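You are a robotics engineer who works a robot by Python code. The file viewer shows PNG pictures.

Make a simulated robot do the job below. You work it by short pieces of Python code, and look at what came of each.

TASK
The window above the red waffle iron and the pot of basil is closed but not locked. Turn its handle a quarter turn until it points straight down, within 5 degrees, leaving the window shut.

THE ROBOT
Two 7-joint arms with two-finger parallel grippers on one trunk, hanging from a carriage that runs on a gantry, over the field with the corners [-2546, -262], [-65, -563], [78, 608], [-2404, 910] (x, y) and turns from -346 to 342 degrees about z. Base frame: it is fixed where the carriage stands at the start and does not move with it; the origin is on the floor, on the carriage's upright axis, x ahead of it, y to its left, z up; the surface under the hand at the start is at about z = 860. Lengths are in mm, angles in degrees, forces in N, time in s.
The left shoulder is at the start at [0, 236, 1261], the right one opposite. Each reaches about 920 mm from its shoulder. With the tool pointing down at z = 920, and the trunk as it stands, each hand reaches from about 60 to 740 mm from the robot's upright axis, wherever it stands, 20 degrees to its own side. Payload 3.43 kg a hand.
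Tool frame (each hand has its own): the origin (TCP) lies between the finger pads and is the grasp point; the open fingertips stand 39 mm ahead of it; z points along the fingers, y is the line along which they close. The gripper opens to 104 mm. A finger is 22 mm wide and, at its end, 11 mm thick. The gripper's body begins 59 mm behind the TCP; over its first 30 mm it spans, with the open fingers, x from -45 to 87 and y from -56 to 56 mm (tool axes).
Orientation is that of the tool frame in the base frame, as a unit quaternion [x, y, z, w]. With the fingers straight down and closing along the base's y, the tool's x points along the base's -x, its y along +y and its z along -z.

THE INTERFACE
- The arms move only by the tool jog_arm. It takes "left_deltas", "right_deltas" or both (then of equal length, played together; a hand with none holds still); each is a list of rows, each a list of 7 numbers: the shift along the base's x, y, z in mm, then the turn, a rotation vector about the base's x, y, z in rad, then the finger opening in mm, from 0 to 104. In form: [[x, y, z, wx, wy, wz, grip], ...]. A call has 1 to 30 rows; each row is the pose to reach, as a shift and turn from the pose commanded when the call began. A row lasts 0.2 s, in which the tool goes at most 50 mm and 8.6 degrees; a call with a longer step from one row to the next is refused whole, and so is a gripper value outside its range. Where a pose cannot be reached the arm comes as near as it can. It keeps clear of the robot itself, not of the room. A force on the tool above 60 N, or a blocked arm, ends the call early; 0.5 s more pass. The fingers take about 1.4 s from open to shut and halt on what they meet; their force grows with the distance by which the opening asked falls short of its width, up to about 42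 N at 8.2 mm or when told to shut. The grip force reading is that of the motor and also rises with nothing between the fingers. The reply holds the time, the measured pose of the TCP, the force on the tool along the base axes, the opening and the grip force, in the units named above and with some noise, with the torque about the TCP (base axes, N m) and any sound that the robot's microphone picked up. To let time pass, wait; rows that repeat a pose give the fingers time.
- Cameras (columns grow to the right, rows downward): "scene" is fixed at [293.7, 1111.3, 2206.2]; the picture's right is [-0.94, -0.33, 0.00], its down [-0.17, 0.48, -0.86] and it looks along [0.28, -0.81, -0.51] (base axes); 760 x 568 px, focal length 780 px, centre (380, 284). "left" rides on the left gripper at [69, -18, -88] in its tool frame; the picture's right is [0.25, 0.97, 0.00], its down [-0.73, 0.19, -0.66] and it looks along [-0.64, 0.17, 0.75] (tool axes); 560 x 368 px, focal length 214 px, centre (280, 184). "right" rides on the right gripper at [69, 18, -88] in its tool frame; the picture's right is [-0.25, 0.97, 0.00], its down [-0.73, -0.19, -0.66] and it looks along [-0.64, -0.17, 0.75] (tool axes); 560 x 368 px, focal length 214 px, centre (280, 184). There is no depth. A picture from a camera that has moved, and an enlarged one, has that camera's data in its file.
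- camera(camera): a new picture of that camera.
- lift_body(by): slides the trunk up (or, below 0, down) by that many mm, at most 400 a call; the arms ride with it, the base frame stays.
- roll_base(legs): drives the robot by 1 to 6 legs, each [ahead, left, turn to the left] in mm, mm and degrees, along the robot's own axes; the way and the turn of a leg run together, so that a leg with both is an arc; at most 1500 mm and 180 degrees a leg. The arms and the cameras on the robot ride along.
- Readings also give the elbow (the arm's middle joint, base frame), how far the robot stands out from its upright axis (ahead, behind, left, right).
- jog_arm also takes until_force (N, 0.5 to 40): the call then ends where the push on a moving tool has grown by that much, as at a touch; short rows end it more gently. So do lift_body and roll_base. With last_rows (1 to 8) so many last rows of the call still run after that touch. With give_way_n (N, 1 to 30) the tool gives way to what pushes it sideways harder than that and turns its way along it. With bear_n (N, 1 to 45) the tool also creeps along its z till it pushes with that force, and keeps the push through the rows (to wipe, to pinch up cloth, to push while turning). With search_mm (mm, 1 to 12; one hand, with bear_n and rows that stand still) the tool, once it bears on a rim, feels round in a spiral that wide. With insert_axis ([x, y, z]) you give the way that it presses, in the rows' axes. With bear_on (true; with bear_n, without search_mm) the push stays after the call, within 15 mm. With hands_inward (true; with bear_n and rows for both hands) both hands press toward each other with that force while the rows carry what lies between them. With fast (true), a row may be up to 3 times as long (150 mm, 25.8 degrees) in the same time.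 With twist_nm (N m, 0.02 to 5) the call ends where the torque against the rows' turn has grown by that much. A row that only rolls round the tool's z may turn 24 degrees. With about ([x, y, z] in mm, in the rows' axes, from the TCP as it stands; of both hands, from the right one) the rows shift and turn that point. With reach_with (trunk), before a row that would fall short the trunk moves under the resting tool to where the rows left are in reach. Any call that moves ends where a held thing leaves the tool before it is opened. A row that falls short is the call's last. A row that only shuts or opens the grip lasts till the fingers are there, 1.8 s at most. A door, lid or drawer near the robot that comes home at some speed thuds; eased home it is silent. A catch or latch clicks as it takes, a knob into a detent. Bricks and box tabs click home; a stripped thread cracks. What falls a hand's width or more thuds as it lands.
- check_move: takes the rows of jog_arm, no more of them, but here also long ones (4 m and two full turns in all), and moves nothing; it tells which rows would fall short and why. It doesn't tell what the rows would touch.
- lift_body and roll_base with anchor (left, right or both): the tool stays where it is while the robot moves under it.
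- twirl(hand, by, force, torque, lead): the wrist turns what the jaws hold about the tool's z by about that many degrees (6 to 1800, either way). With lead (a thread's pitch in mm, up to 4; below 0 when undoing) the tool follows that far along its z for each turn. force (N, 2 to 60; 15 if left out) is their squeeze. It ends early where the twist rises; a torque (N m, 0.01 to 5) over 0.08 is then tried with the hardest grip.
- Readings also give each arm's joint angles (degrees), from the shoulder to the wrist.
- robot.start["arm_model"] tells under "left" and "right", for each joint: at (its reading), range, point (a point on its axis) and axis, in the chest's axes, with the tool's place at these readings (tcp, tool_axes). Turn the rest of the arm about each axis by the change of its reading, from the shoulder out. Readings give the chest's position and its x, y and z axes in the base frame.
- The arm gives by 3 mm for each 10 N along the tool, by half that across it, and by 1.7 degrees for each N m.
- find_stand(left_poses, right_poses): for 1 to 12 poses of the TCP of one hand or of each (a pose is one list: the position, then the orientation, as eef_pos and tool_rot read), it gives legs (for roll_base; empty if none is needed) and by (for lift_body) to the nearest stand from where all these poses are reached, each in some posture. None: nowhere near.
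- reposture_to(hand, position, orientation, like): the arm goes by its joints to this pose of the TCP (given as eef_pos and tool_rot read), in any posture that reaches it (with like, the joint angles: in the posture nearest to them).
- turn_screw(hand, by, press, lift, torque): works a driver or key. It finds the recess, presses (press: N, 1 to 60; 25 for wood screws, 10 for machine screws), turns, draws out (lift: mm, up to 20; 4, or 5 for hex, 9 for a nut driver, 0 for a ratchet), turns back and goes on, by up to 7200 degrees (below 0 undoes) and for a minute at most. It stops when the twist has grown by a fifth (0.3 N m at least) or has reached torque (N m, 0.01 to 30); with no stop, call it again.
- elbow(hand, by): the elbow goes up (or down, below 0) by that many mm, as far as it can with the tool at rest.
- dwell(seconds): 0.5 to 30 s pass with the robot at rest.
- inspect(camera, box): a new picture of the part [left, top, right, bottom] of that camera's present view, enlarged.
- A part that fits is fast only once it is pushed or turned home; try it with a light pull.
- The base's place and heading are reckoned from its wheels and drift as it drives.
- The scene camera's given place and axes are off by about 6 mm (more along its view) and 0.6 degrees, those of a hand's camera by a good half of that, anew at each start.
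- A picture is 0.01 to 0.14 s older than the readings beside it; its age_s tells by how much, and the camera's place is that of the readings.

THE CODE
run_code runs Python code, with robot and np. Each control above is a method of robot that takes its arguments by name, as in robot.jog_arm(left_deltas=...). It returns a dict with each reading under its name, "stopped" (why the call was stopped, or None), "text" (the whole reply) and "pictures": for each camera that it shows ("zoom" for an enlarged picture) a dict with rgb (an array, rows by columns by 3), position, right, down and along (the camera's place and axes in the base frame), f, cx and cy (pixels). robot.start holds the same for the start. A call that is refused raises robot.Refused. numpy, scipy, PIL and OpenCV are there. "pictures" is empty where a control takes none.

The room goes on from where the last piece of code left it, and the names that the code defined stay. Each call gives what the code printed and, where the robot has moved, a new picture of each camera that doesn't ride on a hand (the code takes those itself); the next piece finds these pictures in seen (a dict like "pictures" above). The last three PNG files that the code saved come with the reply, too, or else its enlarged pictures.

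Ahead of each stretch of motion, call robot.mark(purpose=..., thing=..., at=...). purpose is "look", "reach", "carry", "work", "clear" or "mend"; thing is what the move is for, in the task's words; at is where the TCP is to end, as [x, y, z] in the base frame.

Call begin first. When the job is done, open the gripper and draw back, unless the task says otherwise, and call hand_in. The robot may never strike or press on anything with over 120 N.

Request:
begin()

```text
The code runs in /workdir/runs/start0.
time_s: 0.0
left_eef_pos: [460.7, 330.5, 1000.2]
left_tool_rot: [0.0, 1.0, 0.0, 0.0]
left_force: [0.1, 0.2, 0.5]
left_moment: [0.01, 0.01, 0.0]
left_opening: 104.0
left_grasp_force: 0.1
left_joint angles: [11.7, -15.5, 80.4, 53.1, 105.8, 163.9, 94.2]
left_elbow: [113.9, 261.6, 1072.5]
right_eef_pos: [383.8, -122.8, 999.8]
right_tool_rot: [0.0, 1.0, 0.0, 0.0]
right_force: [-0.2, 0.1, -0.1]
right_moment: [0.01, 0.01, -0.03]
right_opening: 104.0
right_grasp_force: 0.1
right_joint angles: [-16.4, -39.3, 93.0, 64.3, 105.8, 163.9, 122.3]
right_elbow: [48.7, -224.7, 1070.9]
trunk travel left (down, up): [-434.0, 206.0]
robot x, y, heading: [1.4, 1.9, 0.3]
stands out: [510.0, 183.0, 397.0, 336.0]
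chest position: [0.1, -0.4, 1260.7]
chest axes: [[1.0, 0.0, 0.0], [0.0, 1.0, 0.0], [0.0, 0.0, 1.0]]
at 0 s; pictures: scene
```

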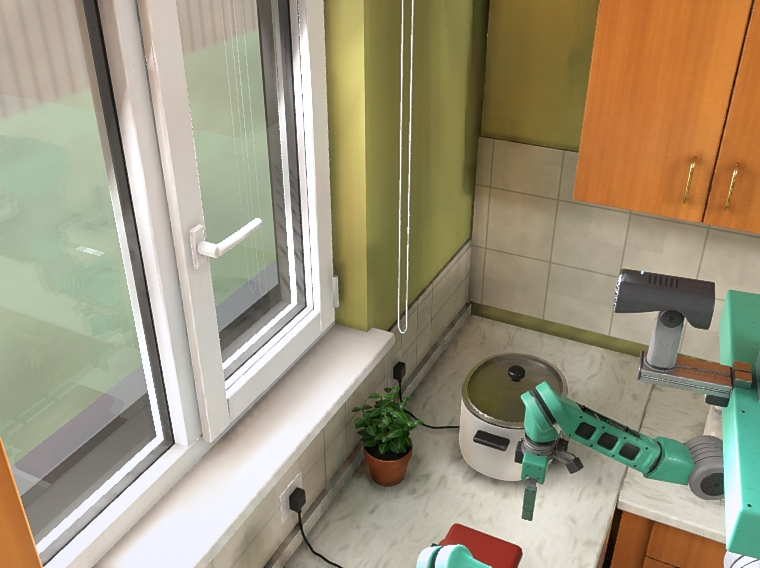

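```python
from PIL import Image
s=robot.start
print(s.keys())
print(s['arm_model'])
for k,p in s['pictures'].items(): print(k,{a:b for a,b in p.items() if a!='rgb'})
z=robot.inspect(camera='scene',box=[170,195,290,285])
p=z['pictures']['zoom'];print({a:b for a,b in p.items() if a!='rgb'}, p['rgb'].shape)
Z0=p
Image.fromarray(p['rgb']).save('z.png')
for c in ['left','right']:
    r=robot.camera(camera=c);p=r['pictures'][c];print({a:b for a,b in p.items() if a!='rgb'});Image.fromarray(p['rgb']).save(c+'.png')
    globals()['P0'+c]=p
```

```text
dict_keys(['stopped', 'text', 'time_s', 'left_eef_pos', 'left_tool_rot', 'left_force', 'left_moment', 'left_opening', 'left_grasp_force', 'left_joint angles', 'left_elbow', 'right_eef_pos', 'right_tool_rot', 'right_force', 'right_moment', 'right_opening', 'right_grasp_force', 'right_joint angles', 'right_elbow', 'trunk travel left (down, up)', 'robot x, y, heading', 'stands out', 'chest position', 'chest axes', 'pictures', 'arm_model'])
{'left': {'at': [11.66, -15.5, 80.4, 53.14, 105.83, 163.86, 94.16], 'range': [[-107.0, 107.0], [-66.0, 124.0], [-26.0, 95.0], [2.0, 147.0], [-164.0, 164.0], [-164.0, 164.0], [-172.0, 172.0]], 'point': [[0.0, 235.9, 102.8], [0.0, 235.9, 0.0], [-42.3, 227.2, -155.8], [116.7, 260.0, -190.4], [238.1, 285.0, -166.9], [459.5, 330.7, -46.5], [459.5, 330.7, -116.5]], 'axis': [[0.0, 0.0, 1.0], [0.2021, -0.9794, 0.0], [0.2021, -0.9794, 0.0], [0.2021, -0.9794, 0.0], [-0.8645, -0.1783, -0.47], [-0.8636, 0.063, 0.5003], [0.0001, 0.0001, 1.0]], 'slides': [False, False, False, False, False, False, False], 'tcp': [459.5, 330.7, -261.0], 'tool_axes': [[-1.0, 0.0001, 0.0001], [0.0001, 1.0, -0.0001], [-0.0001, -0.0001, -1.0]]}, 'right': {'at': [-16.42, -39.28, 92.99, 64.35, 105.83, 163.87, 122.25], 'range': [[-107.0,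 107.0], [-66.0, 124.0], [-26.0, 95.0], [2.0, 147.0], [-164.0, 164.0], [-164.0, 164.0], [-172.0, 172.0]], 'point': [[0.0, -235.9, 102.8], [0.0, -235.9, 0.0], [-98.2, -264.8, -125.2], [48.1, -221.7, -190.6], [167.1, -186.7, -167.0], [383.8, -122.8, -46.6], [383.9, -122.8, -116.6]], 'axis': [[0.0, 0.0, -1.0], [0.2827, -0.9592, 0.0], [0.2827, -0.9592, 0.0], [0.2827, -0.9592, 0.0], [0.8465, 0.2494, 0.4704], [0.7325, 0.4621, -0.4999], [0.0002, 0.0002, -1.0]], 'slides': [False, False, False, False, False, False, False], 'tcp': [383.9, -122.7, -261.1], 'tool_axes': [[-1.0, 0.0001, -0.0002], [0.0001, 1.0, 0.0002], [0.0002, 0.0002, -1.0]]}}
scene {'position': array([ 293.7, 1111.3, 2206.2]), 'right': array([-0.9434, -0.3318,  0.    ]), 'down': array([-0.1705,  0.4849, -0.8578]), 'along': array([ 0.2846, -0.8092, -0.514 ]), 'f': 780.3, 'cx': 380.0, 'cy': 284.0, 'age_s': 0.052}
right {'position': array([ 315.7, -104.3, 1086.6]), 'right': array([0.2529, 0.9675, 0.0013]), 'down': array([ 0.7298, -0.1916,  0.6562]), 'along': array([ 0.6351, -0.165 , -0.7546]), 'f': 213.5, 'cx': 280.0, 'cy': 184.0, 'age_s': 0.039}
left {'position': array([ 391. ,  313.7, 1087.5]), 'right': array([-2.525e-01,  9.676e-01, -4.000e-04]), 'down': array([0.7295, 0.1908, 0.6567]), 'along': array([ 0.6356,  0.1655, -0.754 ]), 'f': 213.5, 'cx': 280.0, 'cy': 184.0, 'age_s': 0.047}
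{'position': array([ 293.7, 1111.3, 2206.2]), 'right': array([-0.9434, -0.3318,  0.    ]), 'down': array([-0.1705,  0.4849, -0.8578]), 'along': array([ 0.2846, -0.8092, -0.514 ]), 'f': 4924.5, 'cx': 1326.7, 'cy': 561.7, 'age_s': 0.052} (568, 760, 3)
{'position': array([ 391. ,  313.7, 1087.5]), 'right': array([-2.525e-01,  9.676e-01, -4.000e-04]), 'down': array([0.7295, 0.1908, 0.6567]), 'along': array([ 0.6356,  0.1655, -0.754 ]), 'f': 213.5, 'cx': 280.0, 'cy': 184.0, 'age_s': 0.047}
{'position': array([ 315.7, -104.3, 1086.6]), 'right': array([0.2529, 0.9675, 0.0013]), 'down': array([ 0.7298, -0.1916,  0.6562]), 'along': array([ 0.6351, -0.165 , -0.7546]), 'f': 213.5, 'cx': 280.0, 'cy': 184.0, 'age_s': 0.039}
at 0 s; pictures: z.png, left.png, right.png
```

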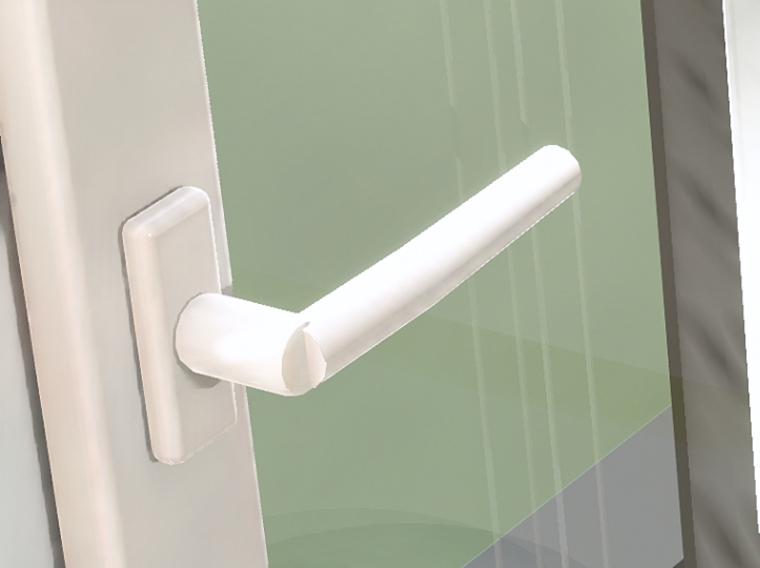

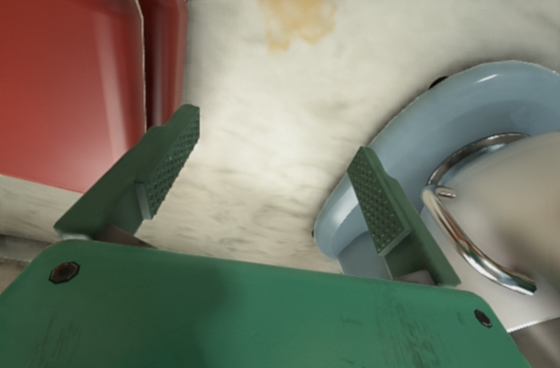

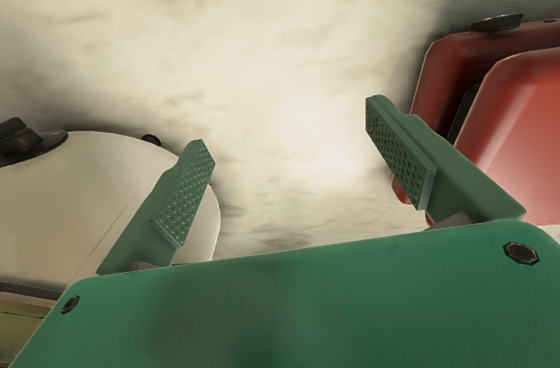

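```python
def zoom(box,name,cam='scene'):
    p=robot.inspect(camera=cam,box=box)['pictures']['zoom']
    Image.fromarray(p['rgb']).save(name); return p
ZA=zoom([280,250,500,415],'a.png')
ZB=zoom([180,400,404,568],'b.png')
ZC=zoom([130,290,350,455],'c.png')
```

```text
at 0 s; pictures: a.png, b.png, c.png
```

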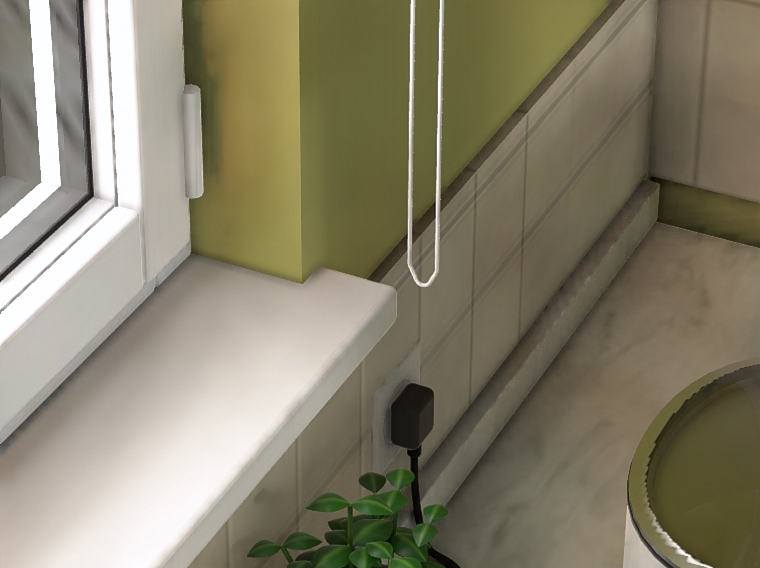

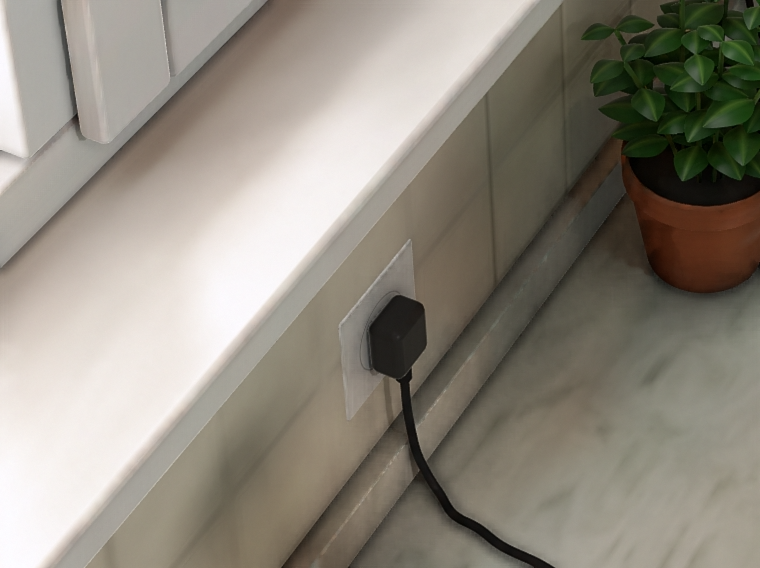

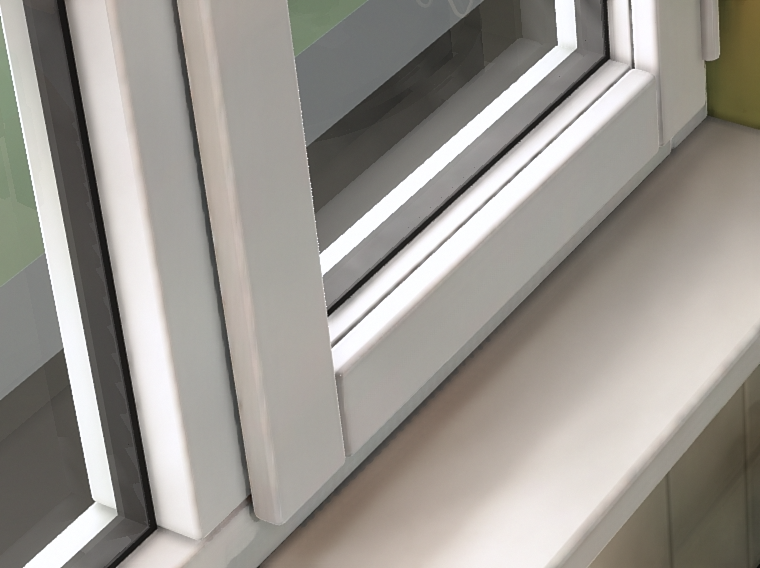

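```python
np.set_printoptions(precision=3,suppress=True)
def ray(p,u,v):
    d=np.array(p['along'])+np.array(p['right'])*(u-p['cx'])/p['f']+np.array(p['down'])*(v-p['cy'])/p['f']
    return np.array(p['position'],float),d/np.linalg.norm(d)
def hit(p,u,v,n,c):
    o,d=ray(p,u,v);n=np.array(n,float);return o+d*(c-o@n)/(d@n)
def proj(p,X):
    q=np.array(X)-p['position'];z=q@p['along'];return np.array([p['cx']+p['f']*(q@p['right'])/z,p['cy']+p['f']*(q@p['down'])/z])
Z=np.array([0,0,1.])
a=hit(ZA,658,223,Z,860);b=hit(ZB,348,566,Z,860);c=hit(ZB,622,200,Z,860);d=hit(ZA,450,503,Z,860)
print(a,b,c,d)
w=(b-a)/np.linalg.norm(b-a);print(w,np.degrees(np.arctan2(w[0],w[1])))
print(hit(ZA,758,247,Z,860))
ang=np.radians(-6.92)
N=np.array([np.cos(ang),np.sin(ang),0]);W=np.array([-np.sin(ang),np.cos(ang),0])
RM=np.array([N,W,Z])
for q in (a,b,c,d):print(RM@q)
# sill edge direction
s1=hit(ZA,396,290,Z,1100);s2=hit(ZB,45,566,Z,1100);w=s2-s1;print(np.degrees(np.arctan2(w[0],w[1])))
s1=hit(ZA,191,253,Z,1100);s2=hit(ZB,2,266,Z,1100);w=s2-s1;print(np.degrees(np.arctan2(w[0],w[1])))
for off in (15,20,30):
    wall=N@a+off
    q=hit(ZA,303,282,N,wall);print('sill',RM@q)
    f=hit(ZA,191,253,Z,q[2]);print('frame',RM@f,'sill front',RM@hit(ZA,396,290,Z,q[2]))
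    sash=N@f-20
    print('hub',RM@hit(Z0,200,335,N,sash-10))
    h=hit(Z0,200,335,N,sash-10)
    print('neck end',RM@hit(Z0,305,358,Z,h[2]),'tip',RM@hit(Z0,560,170,Z,h[2]))
    print('cord',RM@hit(ZA,424,287,N,wall-30))
```

```text
[ 706.889 -924.9    860.   ] [848.937 146.558 860.   ] [ 800.838 -209.771  860.   ] [ 765.689 -478.141  860.   ]
[0.131 0.991 0.   ] 7.55188535947387
[ 612.386 -916.242  860.   ]
[ 813.175 -832.994  860.   ]
[825.095 247.774 860.   ]
[ 820.278 -111.755  860.   ]
[ 817.72  -382.405  860.   ]
7.582009281531552
7.511233811856068
sill [ 828.175 -155.119 1206.945]
frame [ 910.734 -152.415 1206.945] sill front [ 769.486 -173.83  1206.945]
hub [ 880.734  302.343 1630.166]
neck end [ 850.388  300.564 1630.166] tip [ 852.518  186.62  1630.166]
cord [ 798.175 -281.856 1133.879]
sill [ 833.175 -164.766 1199.494]
frame [ 916.349 -162.043 1199.494] sill front [ 774.048 -183.617 1199.494]
hub [ 886.349  295.849 1625.692]
neck end [ 855.768  294.055 1625.692] tip [ 857.914  179.226 1625.692]
cord [ 803.175 -292.944 1125.508]
sill [ 843.175 -184.06  1184.591]
frame [ 927.58  -181.297 1184.591] sill front [ 783.173 -203.191 1184.591]
hub [ 897.58   282.859 1616.745]
neck end [ 866.528  281.038 1616.745] tip [ 868.707  164.44  1616.745]
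cord [ 813.175 -315.121 1108.766]
at 0 s; pictures: none, as the robot has not moved
```

```python
from scipy.spatial.transform import Rotation as R
def toolR(x,z):
    x=np.array(x,float);z=np.array(z,float);return R.from_matrix(np.array([x,np.cross(z,x),z]).T)
def B(n,w,z): return RM.T@np.array([n,w,z],float)
hub=B(860,290,1622)
def poses(R0,r=65):
    out=[list(hub-r*W-130*N)+list(R0.as_quat())]
    for a in (0,30,60,90):
        Q=R.from_rotvec(N*np.radians(a))
        out.append(list(hub+Q.apply(-r*W))+list((Q*R0).as_quat()))
    out.append(list(hub+Q.apply(-r*W)-100*N)+list((Q*R0).as_quat()))
    return [[float(v) for v in o] for o in out]
for nm,R0 in (('x=-W',toolR(-W,N)),('x=+W',toolR(W,N))):
    for h in ('left','right'):
        try:
            r=robot.find_stand(**{h+'_poses':poses(R0)});print(nm,h,r['text'])
        except Exception as e: print(nm,h,e)
AM=s['arm_model']
def fk(h,q):
    m=AM[h];T=np.eye(4);pts=[]
    for i in range(7):
        p=np.array(m['point'][i]);a=np.array(m['axis'][i]);a=a/np.linalg.norm(a)
        pts.append(T[:3,:3]@p+T[:3,3])
        Rm=R.from_rotvec(a*np.radians(q[i]-m['at'][i])).as_matrix()
        A=np.eye(4);A[:3,:3]=Rm;A[:3,3]=p-Rm@p;T=T@A
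    return T[:3,:3]@np.array(m['tcp'])+T[:3,3],T[:3,:3]@np.array(m['tool_axes']).T,np.array(pts)
print(fk('left',AM['left']['at']))
```

```text
x=-W left legs: [[5.7, 15.5, 0.0], [0.0, 0.0, -30.0]]
by: 200.0
x=-W right legs: [[11.1, 60.4, 0.0], [0.0, 0.0, 60.0]]
by: 100.0
x=+W left legs: [[5.7, 15.5, 0.0], [0.0, 0.0, -30.0]]
by: 200.0
x=+W right legs: [[11.1, 60.4, 0.0], [0.0, 0.0, 60.0]]
by: 100.0
(array([ 459.5,  330.7, -261. ]), array([[-1.,  0., -0.],
       [ 0.,  1., -0.],
       [ 0., -0., -1.]]), array([[   0. ,  235.9,  102.8],
       [   0. ,  235.9,    0. ],
       [ -42.3,  227.2, -155.8],
       [ 116.7,  260. , -190.4],
       [ 238.1,  285. , -166.9],
       [ 459.5,  330.7,  -46.5],
       [ 459.5,  330.7, -116.5]]))
at 0 s; pictures: scene
```

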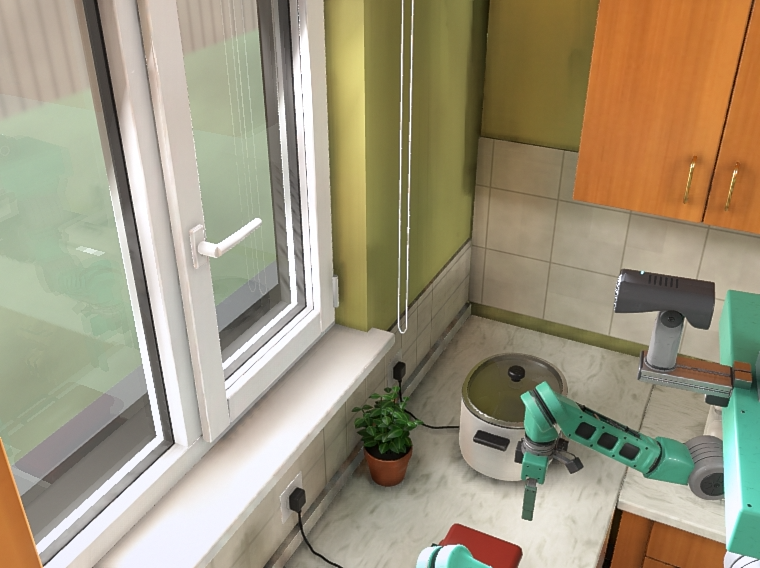

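```python
from scipy.optimize import least_squares
from scipy.spatial.transform import Slerp
def ik(h,P,Rt,q0,chest,head):
    C=R.from_euler('z',head,degrees=True)
    p=C.inv().apply(P-chest);Rm=(C.inv()*Rt)
    rg=np.array(AM[h]['range'])
    def f(q):
        t,M,_=fk(h,q)
        return np.r_[t-p,300*(R.from_matrix(M)*Rm.inv()).as_rotvec(),0.03*(q-q0),0.003*(q-rg.mean(1))]
    r=least_squares(f,np.clip(q0,rg[:,0]+1.01,rg[:,1]-1.01),bounds=(rg[:,0]+1,rg[:,1]-1))
    return r.x,np.linalg.norm(r.fun[:6])
print('cooker',hit(s['pictures']['scene'],505,480,Z,860),'basil',hit(s['pictures']['scene'],388,478,Z,860))
for head in (-30,-40):
  for nm,R0 in (('x=-W',toolR(-W,N)),('x=+W',toolR(W,N))):
    chest=np.array([0,0,1461.]);C=R.from_euler('z',head,degrees=True)
    p0=C.apply([460,330,1200]);Rs=C*R.from_quat([0,1,0,0]);q=np.array(AM['left']['at'])
    p1=hub-65*W-170*N
    sl=Slerp([0,1],R.concatenate([Rs,R0]))
    print(head,nm,p0,p1,np.degrees((R0*Rs.inv()).magnitude()))
    for i,t in enumerate(np.linspace(0,1,21)):
        q,e=ik('left',p0+(p1-p0)*t,sl(t),q,chest,head)
        if i%4==0:print('  ',round(t,2),q.round(0),round(e,1))
    for d in (120,60,0):
        q,e=ik('left',hub-65*W-d*N,R0,q,chest,head);print('  d',d,q.round(0),round(e,1))
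    for a in (15,30,45,60,75,90):
        Q=R.from_rotvec(N*np.radians(a))
        q,e=ik('left',hub+Q.apply(-65*W),Q*R0,q,chest,head);print('  a',a,q.round(0),round(e,1))
```

```text
cooker [ 460.982 -255.359  860.   ] basil [ 724.136 -169.7    860.   ]
-30 x=-W [ 563.372   55.788 1200.   ] [ 712.082  140.227 1622.   ] 134.10759687744346
   0.0 [ 12. -16.  81.  53. 107. 163.  95.] 0.0
   0.2 [ 21.  -8.  68.  73. 124. 162. 113.] 0.0
   0.4 [ 28.   6.  49.  92. 150. 147. 148.] 0.0
   0.6 [ 31.  46. -13. 130. 154. 145. 171.] 31.5
   0.8 [ 27.  60. -13. 130. 121. 163. 171.] 113.9
   1.0 [ 19.  71. -13. 130.  95. 163. 171.] 195.6
  d 120 [ 21.  74. -13. 122.  99. 163. 171.] 221.9
  d 60 [ 23.  77. -13. 113. 102. 163. 171.] 255.8
  d 0 [ 24.  80. -13. 106. 105. 163. 171.] 292.4
  a 15 [ 25.  78. -13. 106. 116. 154. 171.] 268.5
  a 30 [ 31.  72. -13.  95. 163. 103. 171.] 211.1
  a 45 [ 29.  68. -13.  96. 163.  92. 171.] 151.1
  a 60 [ 28.  64. -13.  96. 163.  80. 171.] 92.2
  a 75 [ 27.  61. -13.  95. 163.  68. 171.] 39.2
  a 90 [ 28.  60. -13.  93. 163.  61. 164.] 29.6
-30 x=+W [ 563.372   55.788 1200.   ] [ 712.082  140.227 1622.   ] 107.69753006171818
   0.0 [ 12. -16.  81.  53. 107. 163.  95.] 0.0
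   0.2 [  9. -14.  83.  61. 103. 152.  90.] 0.0
   0.4 [  8. -11.  79.  71. 106. 136.  86.] 0.0
   0.6 [ 11.  -6.  74.  79. 117. 117.  83.] 0.0
   0.8 [ 16.   0.  70.  83. 135.  97.  77.] 0.0
   1.0 [ 24.  10.  64.  81. 159.  78.  68.] 0.0
  d 120 [ 24.  19.  60.  73. 161.  72.  70.] 0.0
  d 60 [ 24.  33.  45.  68. 163.  66.  71.] 0.1
  d 0 [ 24.  64.  -5.  86. 163.  64.  73.] 2.1
  a 15 [ 24.  65. -12.  91. 163.  63.  58.] 3.9
  a 30 [ 24.  64. -13.  92. 163.  62.  43.] 7.2
  a 45 [ 25.  62. -13.  93. 163.  61.  29.] 11.8
  a 60 [ 25.  61. -13.  93. 163.  61.  14.] 17.4
  a 75 [ 26.  60. -13.  94. 163.  60.  -1.] 23.4
  a 90 [ 28.  60. -13.  93. 163.  61. -16.] 29.6
-40 x=-W [ 564.5    -42.888 1200.   ] [ 712.082  140.227 1622.   ] 140.61545467324788
   0.0 [ 12. -16.  81.  53. 107. 163.  95.] 0.0
   0.2 [ 23. -11.  69.  77. 123. 162. 112.] 0.0
   0.4 [ 34.   2.  49.  98. 149. 148. 145.] 0.0
   0.6 [ 40.  42. -13. 136. 156. 144. 171.] 22.0
   0.8 [ 37.  58. -13. 136. 123. 163. 171.] 100.8
   1.0 [ 29.  69. -13. 135.  94. 163. 171.] 178.8
  d 120 [ 32.  72. -13. 127.  98. 163. 171.] 203.4
  d 60 [ 34.  75. -13. 118. 102. 163. 171.] 235.1
  d 0 [ 36.  79. -13. 110. 105. 163. 171.] 269.6
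  a 15 [ 36.  77. -13. 111. 110. 160. 171.] 244.9
  a 30 [ 43.  70. -13. 101. 163. 107. 171.] 198.7
  a 45 [ 41.  65. -13. 103. 163.  96. 171.] 139.1
  a 60 [ 40.  61. -13. 104. 163.  84. 171.] 80.9
  a 75 [ 39.  57. -13. 103. 163.  71. 171.] 33.0
  a 90 [ 40.  56. -13. 102. 163.  67. 161.] 33.0
-40 x=+W [ 564.5    -42.888 1200.   ] [ 712.082  140.227 1622.   ] 103.12611679885168
   0.0 [ 12. -16.  81.  53. 107. 163.  95.] 0.0
   0.2 [ 11. -18.  86.  61. 101. 153.  87.] 0.0
   0.4 [ 13. -17.  84.  73. 104. 138.  82.] 0.0
   0.6 [ 17. -13.  79.  83. 115. 120.  78.] 0.0
   0.8 [ 26.  -6.  73.  88. 135. 100.  73.] 0.0
   1.0 [ 38.   4.  68.  87. 162.  82.  65.] 0.0
  d 120 [ 37.  13.  63.  79. 163.  76.  67.] 0.0
  d 60 [ 36.  33.  36.  84. 163.  74.  67.] 0.2
  d 0 [ 36.  62.  -9.  97. 163.  70.  69.] 3.4
  a 15 [ 36.  61. -13. 100. 163.  69.  55.] 5.6
  a 30 [ 36.  59. -13. 101. 163.  68.  40.] 9.3
  a 45 [ 37.  58. -13. 102. 163.  67.  26.] 14.3
  a 60 [ 38.  57. -13. 102. 163.  67.  11.] 20.2
  a 75 [ 39.  56. -13. 102. 163.  67.  -4.] 26.6
  a 90 [ 40.  56. -13. 102. 163.  67. -19.] 33.0
at 0 s; pictures: none, as the robot has not moved
```

```python
R0=toolR(W,N)
rg=np.array(AM['left']['range'])
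def ikm(P,Rt,q0,chest,head,h='left'):
    C=R.from_euler('z',head,degrees=True)
    p=C.inv().apply(P-chest);Rm=(C.inv()*Rt)
    def f(q):
        t,M,_=fk(h,q)
        m=np.minimum(q-rg[:,0],rg[:,1]-q)
        return np.r_[t-p,300*(R.from_matrix(M)*Rm.inv()).as_rotvec(),0.003*(q-q0),0.03*np.maximum(0,30-m)]
    r=least_squares(f,np.clip(q0,rg[:,0]+1.01,rg[:,1]-1.01),bounds=(rg[:,0]+1,rg[:,1]-1),max_nfev=40)
    return r.x,np.linalg.norm(r.fun[:6])
for head in (-20,-30,-45):
  for w in (0,100,200,300):
    chest=np.array([0,0,1461.])+w*W
    q=np.array([24,10,64,81,150,78,68.]);out=[]
    for d,a in ((170,0),(0,0),(0,90),(100,90)):
        Q=R.from_rotvec(N*np.radians(a))
        q,e=ikm(hub+Q.apply(-65*W)-d*N,Q*R0,q,chest,head);out.append((q.round(0).astype(int).tolist(),round(float(e),1)))
    print(head,w,out)
```

```text
-20 0 [([12, 40, 17, 103, 155, 83, 66], 0.0), ([12, 73, -12, 78, 163, 57, 76], 3.6), ([16, 65, -13, 83, 163, 53, -12], 29.1), ([18, 53, -13, 108, 163, 69, -20], 18.5)]
-20 100 [([-1, 30, 38, 87, 143, 78, 74], 0.0), ([3, 63, 11, 61, 152, 54, 85], 0.0), ([9, 57, 4, 73, 161, 51, -9], 0.0), ([8, 44, 4, 99, 156, 67, -15], 0.0)]
-20 200 [([-13, 25, 55, 67, 130, 72, 86], 0.0), ([-6, 61, 33, 32, 137, 47, 102], 0.0), ([0, 43, 49, 31, 146, 41, 9], 0.0), ([-3, 18, 65, 51, 143, 54, 2], 0.0)]
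-20 300 [([-23, 36, 47, 59, 118, 71, 95], 0.0), ([-14, 80, 9, 32, 122, 46, 116], 0.0), ([-9, 55, 34, 32, 130, 43, 22], 0.0), ([-13, 30, 50, 53, 129, 57, 10], 0.0)]
-30 0 [([24, 39, 13, 113, 155, 90, 63], 0.0), ([24, 67, -11, 89, 163, 64, 72], 2.0), ([28, 60, -13, 93, 163, 61, -16], 29.6), ([30, 49, -13, 116, 163, 75, -23], 19.3)]
-30 100 [([10, 24, 42, 94, 142, 84, 71], 0.0), ([14, 56, 13, 72, 152, 61, 81], 0.0), ([20, 51, 4, 85, 161, 58, -13], 0.0), ([20, 40, 4, 108, 156, 72, -18], 0.0)]
-30 200 [([-4, 18, 60, 74, 129, 76, 82], 0.0), ([4, 49, 43, 41, 139, 53, 96], 0.0), ([10, 30, 64, 31, 147, 43, 6], 0.0), ([7, 10, 65, 64, 144, 59, -3], 0.0)]
-30 300 [([-14, 28, 53, 65, 116, 75, 91], 0.0), ([-5, 62, 28, 38, 125, 53, 107], 0.0), ([1, 40, 51, 33, 132, 47, 17], 0.0), ([-4, 17, 65, 53, 129, 59, 9], 0.0)]
-45 0 [([45, 31, 23, 117, 157, 97, 59], 0.0), ([42, 62, -12, 102, 163, 73, 68], 5.3), ([46, 55, -13, 106, 163, 70, -21], 35.9), ([49, 45, -13, 126, 163, 84, -27], 27.1)]
-45 100 [([28, 19, 43, 105, 142, 92, 65], 0.0), ([31, 48, 15, 87, 152, 71, 74], 0.0), ([39, 45, 3, 98, 163, 66, -18], 0.0), ([39, 34, 5, 118, 158, 80, -23], 0.0)]
-45 200 [([12, 8, 65, 85, 128, 83, 77], 0.0), ([20, 39, 41, 62, 141, 64, 86], 0.0), ([27, 28, 39, 73, 150, 60, -7], 0.0), ([25, 22, 29, 103, 144, 76, -15], 0.0)]
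-45 300 [([0, 17, 60, 75, 115, 81, 85], 0.0), ([11, 45, 41, 50, 128, 61, 97], 0.0), ([17, 24, 62, 46, 135, 53, 9], 0.0), ([12, 6, 65, 70, 130, 66, 1], 0.0)]
at 0 s; pictures: none, as the robot has not moved
```

```python
pre=hub-65*W-190*N
robot.mark(purpose='reach',thing='window handle',at=[float(v) for v in pre])
r=robot.lift_body(by=195);print(r['text'])
if not r['stopped']:
    r=robot.roll_base(legs=[[-30,180,-30]]);print(r['text'])
```

```text
time_s: 3.0
left_eef_pos: [458.4, 330.7, 1194.9]
left_tool_rot: [0.0, 1.0, 0.0, 0.0]
left_force: [0.0, -0.3, -0.3]
left_moment: [0.04, -0.05, 0.0]
left_opening: 104.0
left_grasp_force: 0.2
left_joint angles: [11.7, -15.9, 82.4, 51.4, 106.0, 163.7, 94.3]
left_elbow: [118.1, 261.1, 1266.5]
right_eef_pos: [384.1, -123.2, 1195.7]
right_tool_rot: [0.0, 1.0, 0.0, 0.0]
right_force: [0.8, -0.5, 0.3]
right_moment: [0.0, 0.01, 0.01]
right_opening: 104.0
right_grasp_force: 0.0
right_joint angles: [-16.4, -40.0, 95.1, 62.9, 106.1, 163.6, 122.5]
right_elbow: [46.7, -220.6, 1266.8]
trunk travel left (down, up): [-629.0, 11.0]
robot x, y, heading: [1.4, 1.9, 0.3]
stands out: [511.0, 185.0, 397.0, 336.0]
chest position: [-0.6, -0.0, 1451.3]
chest axes: [[1.0, 0.0, 0.0001], [0.0, 1.0, 0.0], [-0.0001, 0.0, 1.0]]
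time_s: 4.9
left_eef_pos: [577.4, 239.2, 1194.5]
left_tool_rot: [0.253, 0.967, -0.001, 0.001]
left_force: [0.7, 0.2, -0.1]
left_moment: [-0.01, -0.04, -0.01]
left_opening: 104.0
left_grasp_force: 0.1
left_joint angles: [11.6, -15.9, 82.4, 51.4, 106.1, 163.6, 94.4]
left_elbow: [245.3, 345.4, 1266.8]
right_eef_pos: [289.4, -119.7, 1194.7]
right_tool_rot: [0.253, 0.968, 0.0, 0.001]
right_force: [0.0, 0.6, -0.3]
right_moment: [0.0, 0.01, 0.0]
right_opening: 104.0
right_grasp_force: 0.1
right_joint angles: [-16.4, -40.1, 95.2, 62.9, 106.4, 163.2, 122.9]
right_elbow: [-50.9, -41.5, 1267.4]
trunk travel left (down, up): [-625.0, 15.0]
robot x, y, heading: [17.7, 175.2, -29.3]
stands out: [511.0, 185.0, 397.0, 336.0]
chest position: [15.5, 174.8, 1452.4]
chest axes: [[0.8724, -0.4888, 0.0], [0.4888, 0.8724, 0.0], [0.0, -0.0001, 1.0]]
at 5 s; pictures: scene
```

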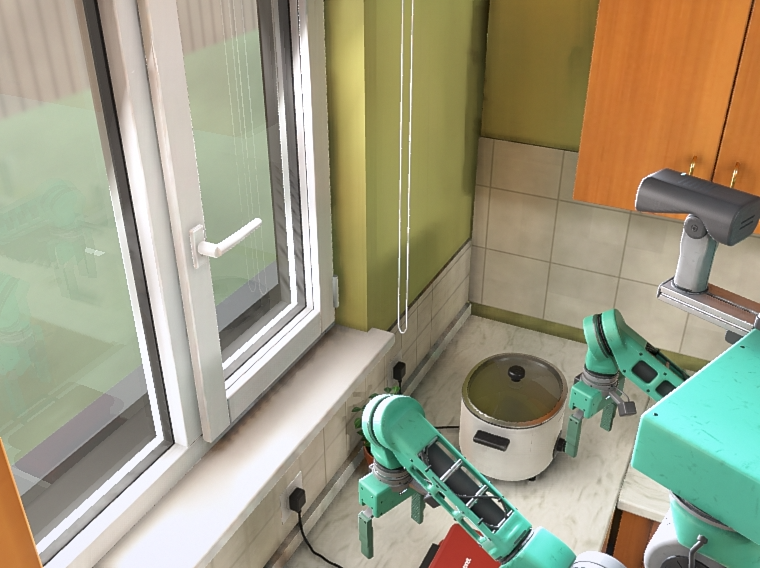

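```python
cur=r
def rows_to(p1,R1,g1,n=None,p0=None,Rs=None,g0=None,step=35,astep=6.5):
    p0=np.array(cur['left_eef_pos']) if p0 is None else p0
    Rs=R.from_quat(cur['left_tool_rot']) if Rs is None else Rs
    g0=cur['left_opening'] if g0 is None else g0
    d=p1-p0;w=(R1*Rs.inv()).as_rotvec()
    if n is None:n=int(np.ceil(max(np.linalg.norm(d)/step,np.degrees(np.linalg.norm(w))/astep,1)))+1
    v=np.ones(n);
    if n>3: v[0]=v[-1]=0.5
    ts=np.cumsum(v)/v.sum()
    return [[float(x) for x in np.r_[d*t,w*t,min(104,g0+(g1-g0)*t)]] for t in ts]
p1=hub-15*W-175*N-10*Z
rows=rows_to(p1,R0,64)
c=robot.check_move(left_deltas=rows);print(len(rows),c['text'])
```

```text
18 every row is in reach
at 5 s; pictures: scene
```

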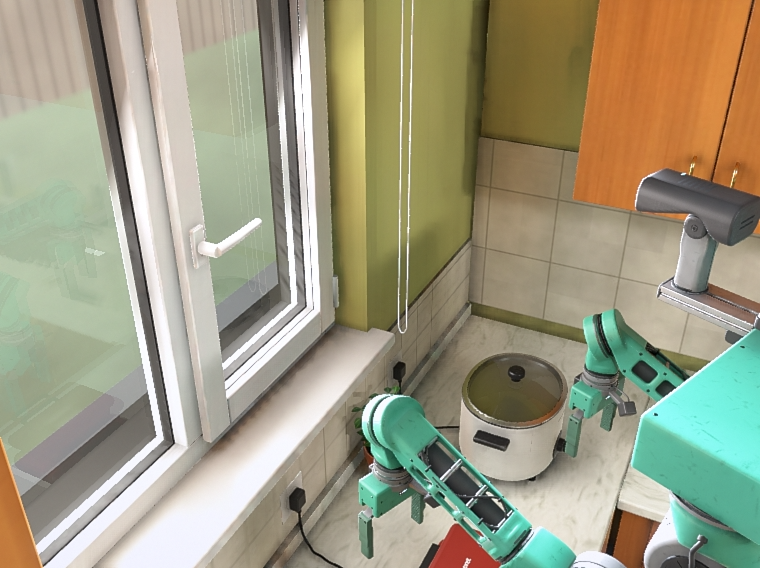

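```python
robot.mark(purpose='reach',thing='window handle',at=[float(v) for v in p1])
cur=robot.jog_arm(left_deltas=rows);print(cur['text'])
def cam(name,c='left',k=2):
    p=robot.camera(camera=c)['pictures'][c]
    im=Image.fromarray(p['rgb']);im.resize((im.width*k,im.height*k),Image.LANCZOS).save(name);return p
L1=cam('l1.png')
print(proj(L1,hub),proj(L1,hub-115*W))
```

```text
time_s: 9.0
left_eef_pos: [713.3, 189.3, 1613.0]
left_tool_rot: [0.529, 0.468, 0.47, 0.53]
left_force: [0.2, 0.5, 0.2]
left_moment: [-0.01, -0.01, 0.01]
left_opening: 64.6
left_grasp_force: 0.0
left_joint angles: [5.1, 7.6, 73.2, 69.7, 140.0, 72.7, 79.2]
left_elbow: [301.2, 304.3, 1303.3]
right_eef_pos: [289.3, -119.5, 1194.8]
right_tool_rot: [0.253, 0.968, 0.0, 0.0]
right_force: [0.6, -0.3, -0.2]
right_moment: [-0.03, 0.0, 0.01]
right_opening: 104.0
right_grasp_force: 0.0
right_joint angles: [-16.4, -40.1, 95.1, 62.9, 106.5, 163.2, 122.9]
right_elbow: [-51.1, -42.1, 1269.2]
left joints allow a turn about the tool's z of: [250.0, -90.0]
trunk travel left (down, up): [-625.0, 15.0]
robot x, y, heading: [17.7, 175.5, -29.3]
stands out: [636.0, 185.0, 405.0, 336.0]
chest position: [14.7, 175.5, 1453.3]
chest axes: [[0.8722, -0.4891, -0.0001], [0.4891, 0.8722, 0.0], [0.0001, 0.0, 1.0]]
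[290.812  67.509] [268.389 152.703]
at 9 s; pictures: scene, l1.png
```

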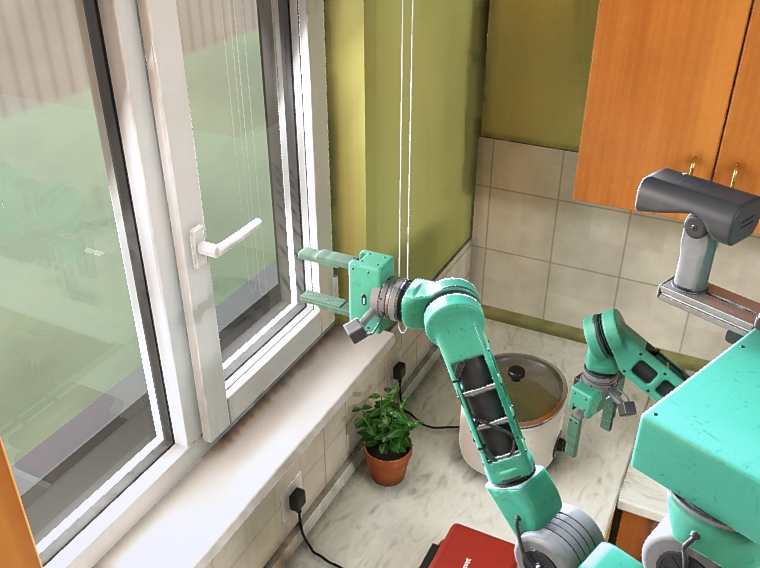

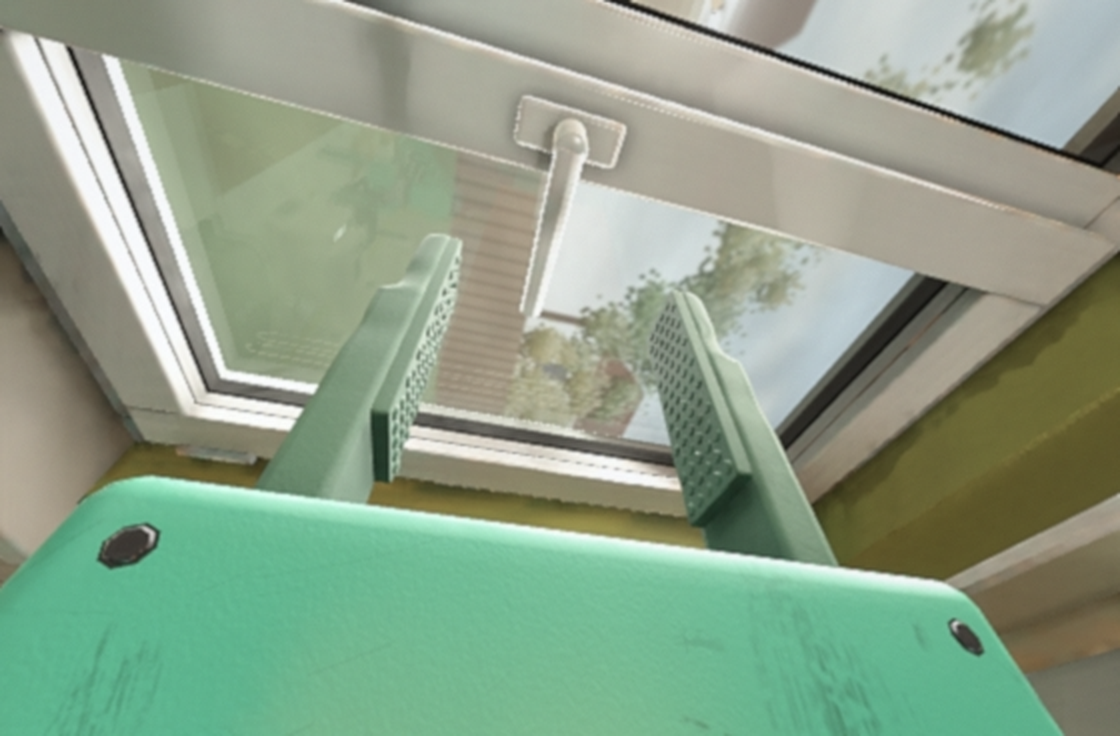

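```python
LZ=zoom([190,38,380,163],'lz.png','left')
LZ2=zoom([240,38,334,100],'lz2.png','left')
SZ=zoom([280,230,420,335],'sz.png')
print(LZ['rgb'].shape,LZ2['rgb'].shape)
Rt=R.from_quat(cur['left_tool_rot']);P=np.array(cur['left_eef_pos'])
for sy in (1,-1):
    for sx in (1,-1):
        X=P+Rt.apply([sx*11,sy*32.3,39]);print(sy,sx,proj(SZ,X),proj(L1,X)*2)
```

```text
(368, 560, 3) (368, 560, 3)
1 1 [ 70.513 141.466] [662.049 271.815]
1 -1 [112.271 107.36 ] [637.731 324.348]
-1 1 [ 82.926 341.639] [467.238 224.154]
-1 -1 [123.364 305.669] [459.844 285.165]
at 9 s; pictures: lz.png, lz2.png, sz.png
```

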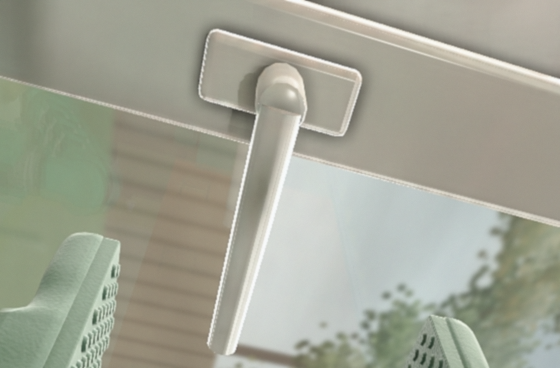

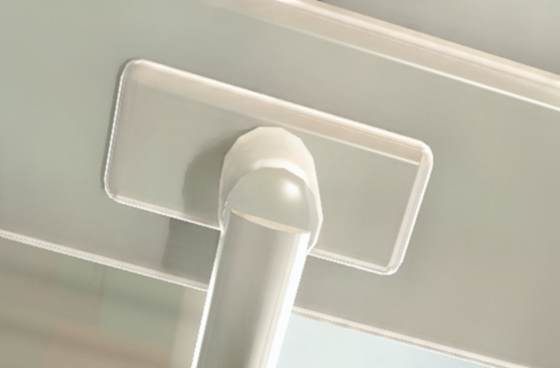

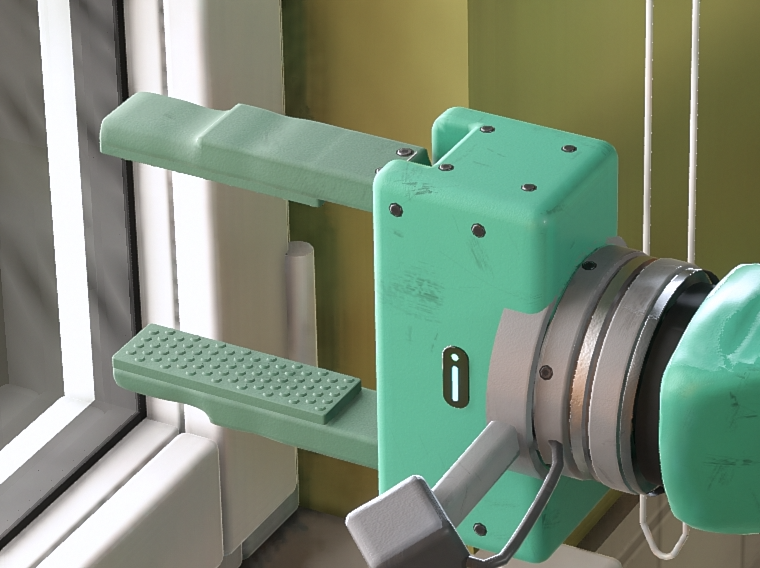

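```python
def tri(*rs):
    A=np.zeros((3,3));b=np.zeros(3)
    for o,d in rs:
        M=np.eye(3)-np.outer(d,d);A+=M;b+=M@o
    X=np.linalg.solve(A,b)
    return X,[round(float(np.linalg.norm(np.cross(X-o,d))),1) for o,d in rs]
for du,dv in ((0,0),(5.2*6.31,3.0*6.31)):
    print('corr',du,dv)
    for nm,a,b in (('neck end',(305,358),(LZ2,271,213)),('tip',(560,168),(LZ,221,347)),('plate top near',(146,236),(LZ2,421,163)),('plate top far',(208,197),(LZ2,386,270)),('plate bot near',(174,462),(LZ2,128,80)),('plate bot far',(235,422),(LZ2,108,195))):
        X,e=tri(ray(Z0,a[0]-du,a[1]-dv),ray(*b));print(nm,RM@X,e)
FZ=zoom([160,105,390,256],'fz.png','left')
for sy in (1,-1):
    for sx in (1,-1):
        X=P+Rt.apply([sx*11,sy*32.3,39]);print(sy,sx,proj(FZ,X))
print(Rt.inv().apply(L1['position']-P),RM@P)
```

```text
corr 0 0
neck end [ 865.566  281.502 1617.943] [0.8, 0.8]
tip [ 867.562  164.463 1618.375] [1.1, 1.1]
plate top near [ 901.851  291.34  1649.21 ] [1.6, 1.6]
plate top far [ 900.62   268.646 1649.306] [0.9, 0.9]
plate bot near [ 903.534  290.59  1584.557] [2.1, 2.1]
plate bot far [ 901.244  268.378 1585.048] [1.6, 1.6]
corr 32.812 18.93
neck end [ 877.595  278.692 1619.039] [0.7, 0.7]
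tip [ 881.798  156.732 1618.708] [2.7, 2.7]
plate top near [ 913.074  289.468 1651.181] [1.7, 1.7]
plate top far [ 912.32   266.022 1651.175] [1.2, 1.2]
plate bot near [ 916.357  287.868 1584.742] [1.4, 1.4]
plate bot far [ 914.758  264.703 1585.009] [1.2, 1.2]
1 1 [416.451  75.388]
1 -1 [386.842 139.351]
-1 1 [179.256  17.359]
-1 -1 [170.253  91.643]
[ 69.325 -18.22  -89.179] [ 685.296  273.862 1613.   ]
at 9 s; pictures: fz.png
```

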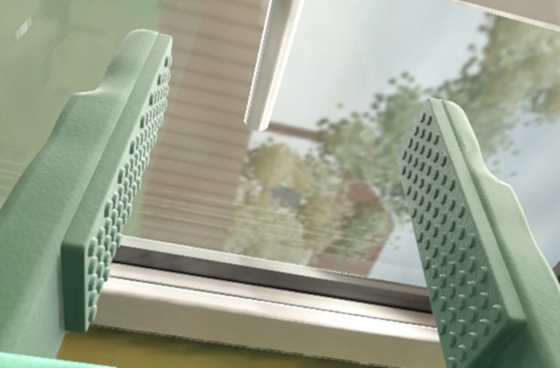

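```python
obs={(-1,1):(171,37),(1,1):(429,98),(1,-1):(401,168)}
f=lambda v:np.concatenate([proj(FZ,P+Rt.apply([sx*v[0],sy*v[1]+v[3],v[2]]))-o for (sy,sx),o in obs.items()])
ft=least_squares(f,[11,32,39,0]);print(ft.x,ft.fun)
for sx in (1,-1):print(proj(SZ,P+Rt.apply([sx*ft.x[0],-ft.x[1],ft.x[2]])))
p2=B(785,222,1618)
robot.mark(purpose='reach',thing='window handle',at=[float(v) for v in p2])
cur=robot.jog_arm(left_deltas=rows_to(p2,R0,56,p0=p1,Rs=R0,g0=64,step=30));print(cur['text'])
L2=cam('l2.png')
```

```text
[11.306 33.136 26.741  0.845] [-0.042  0.176  2.745  1.16  -2.991 -1.498]
[119.732 354.895]
[160.903 317.61 ]
time_s: 10.5
left_eef_pos: [805.8, 125.4, 1618.4]
left_tool_rot: [0.529, 0.469, 0.47, 0.528]
left_force: [-1.5, 0.1, -0.6]
left_moment: [0.03, -0.01, 0.01]
left_opening: 56.7
left_grasp_force: 0.2
left_joint angles: [2.9, 31.6, 59.0, 49.2, 138.4, 61.4, 89.2]
left_elbow: [350.6, 272.3, 1353.9]
right_eef_pos: [289.3, -119.5, 1194.8]
right_tool_rot: [0.253, 0.968, 0.0, 0.0]
right_force: [-0.6, 0.6, 0.2]
right_moment: [0.02, 0.01, 0.0]
right_opening: 104.0
right_grasp_force: 0.1
right_joint angles: [-16.4, -40.1, 95.1, 62.9, 106.5, 163.2, 122.9]
right_elbow: [-51.1, -42.1, 1269.2]
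left joints allow a turn about the tool's z of: [270.0, -80.0]
trunk travel left (down, up): [-625.0, 15.0]
robot x, y, heading: [17.7, 175.5, -29.3]
stands out: [748.0, 185.0, 395.0, 336.0]
chest position: [14.7, 175.5, 1453.3]
chest axes: [[0.8722, -0.4891, -0.0001], [0.4891, 0.8722, 0.0], [0.0001, 0.0, 1.0]]
at 11 s; pictures: scene, l2.png
```

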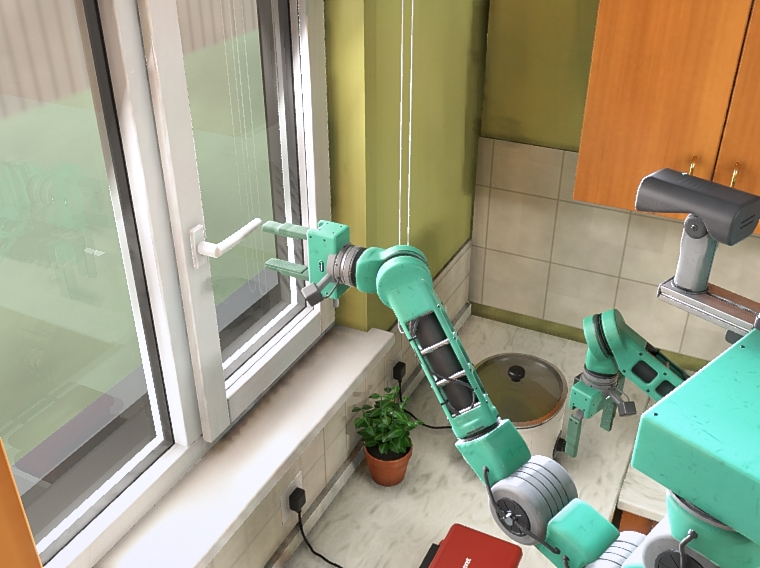

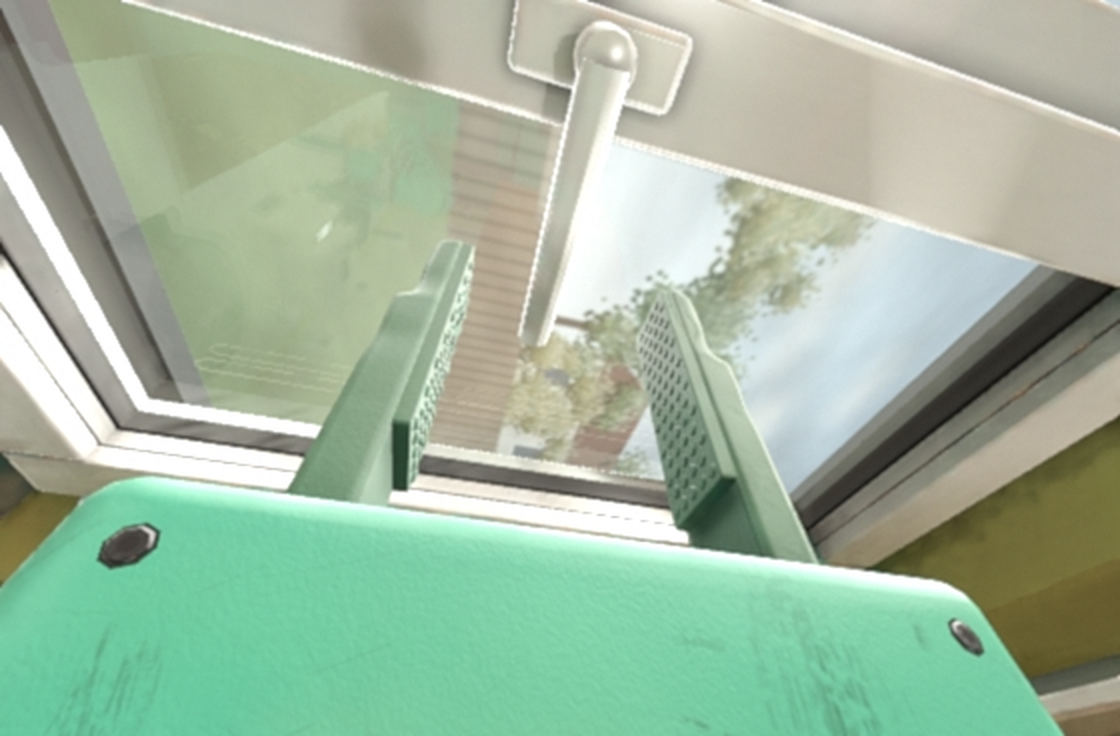

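```python
M1=zoom([245,0,359,75],'m1.png','left')
M2=zoom([215,110,329,185],'m2.png','left')
S2=zoom([180,195,320,300],'s2.png')
Rt2=R.from_quat(cur['left_tool_rot']);P2=np.array(cur['left_eef_pos'])
for zt in (27,33,39):
  print([proj(S2,P2+Rt2.apply([sx*11,-29,zt])) for sx in (1,-1)])
```

```text
[array([464.213, 356.628]), array([504.409, 324.91 ])]
[array([447.343, 352.318]), array([487.691, 320.714])]
[array([430.534, 348.024]), array([471.033, 316.532])]
at 11 s; pictures: m1.png, m2.png, s2.png
```

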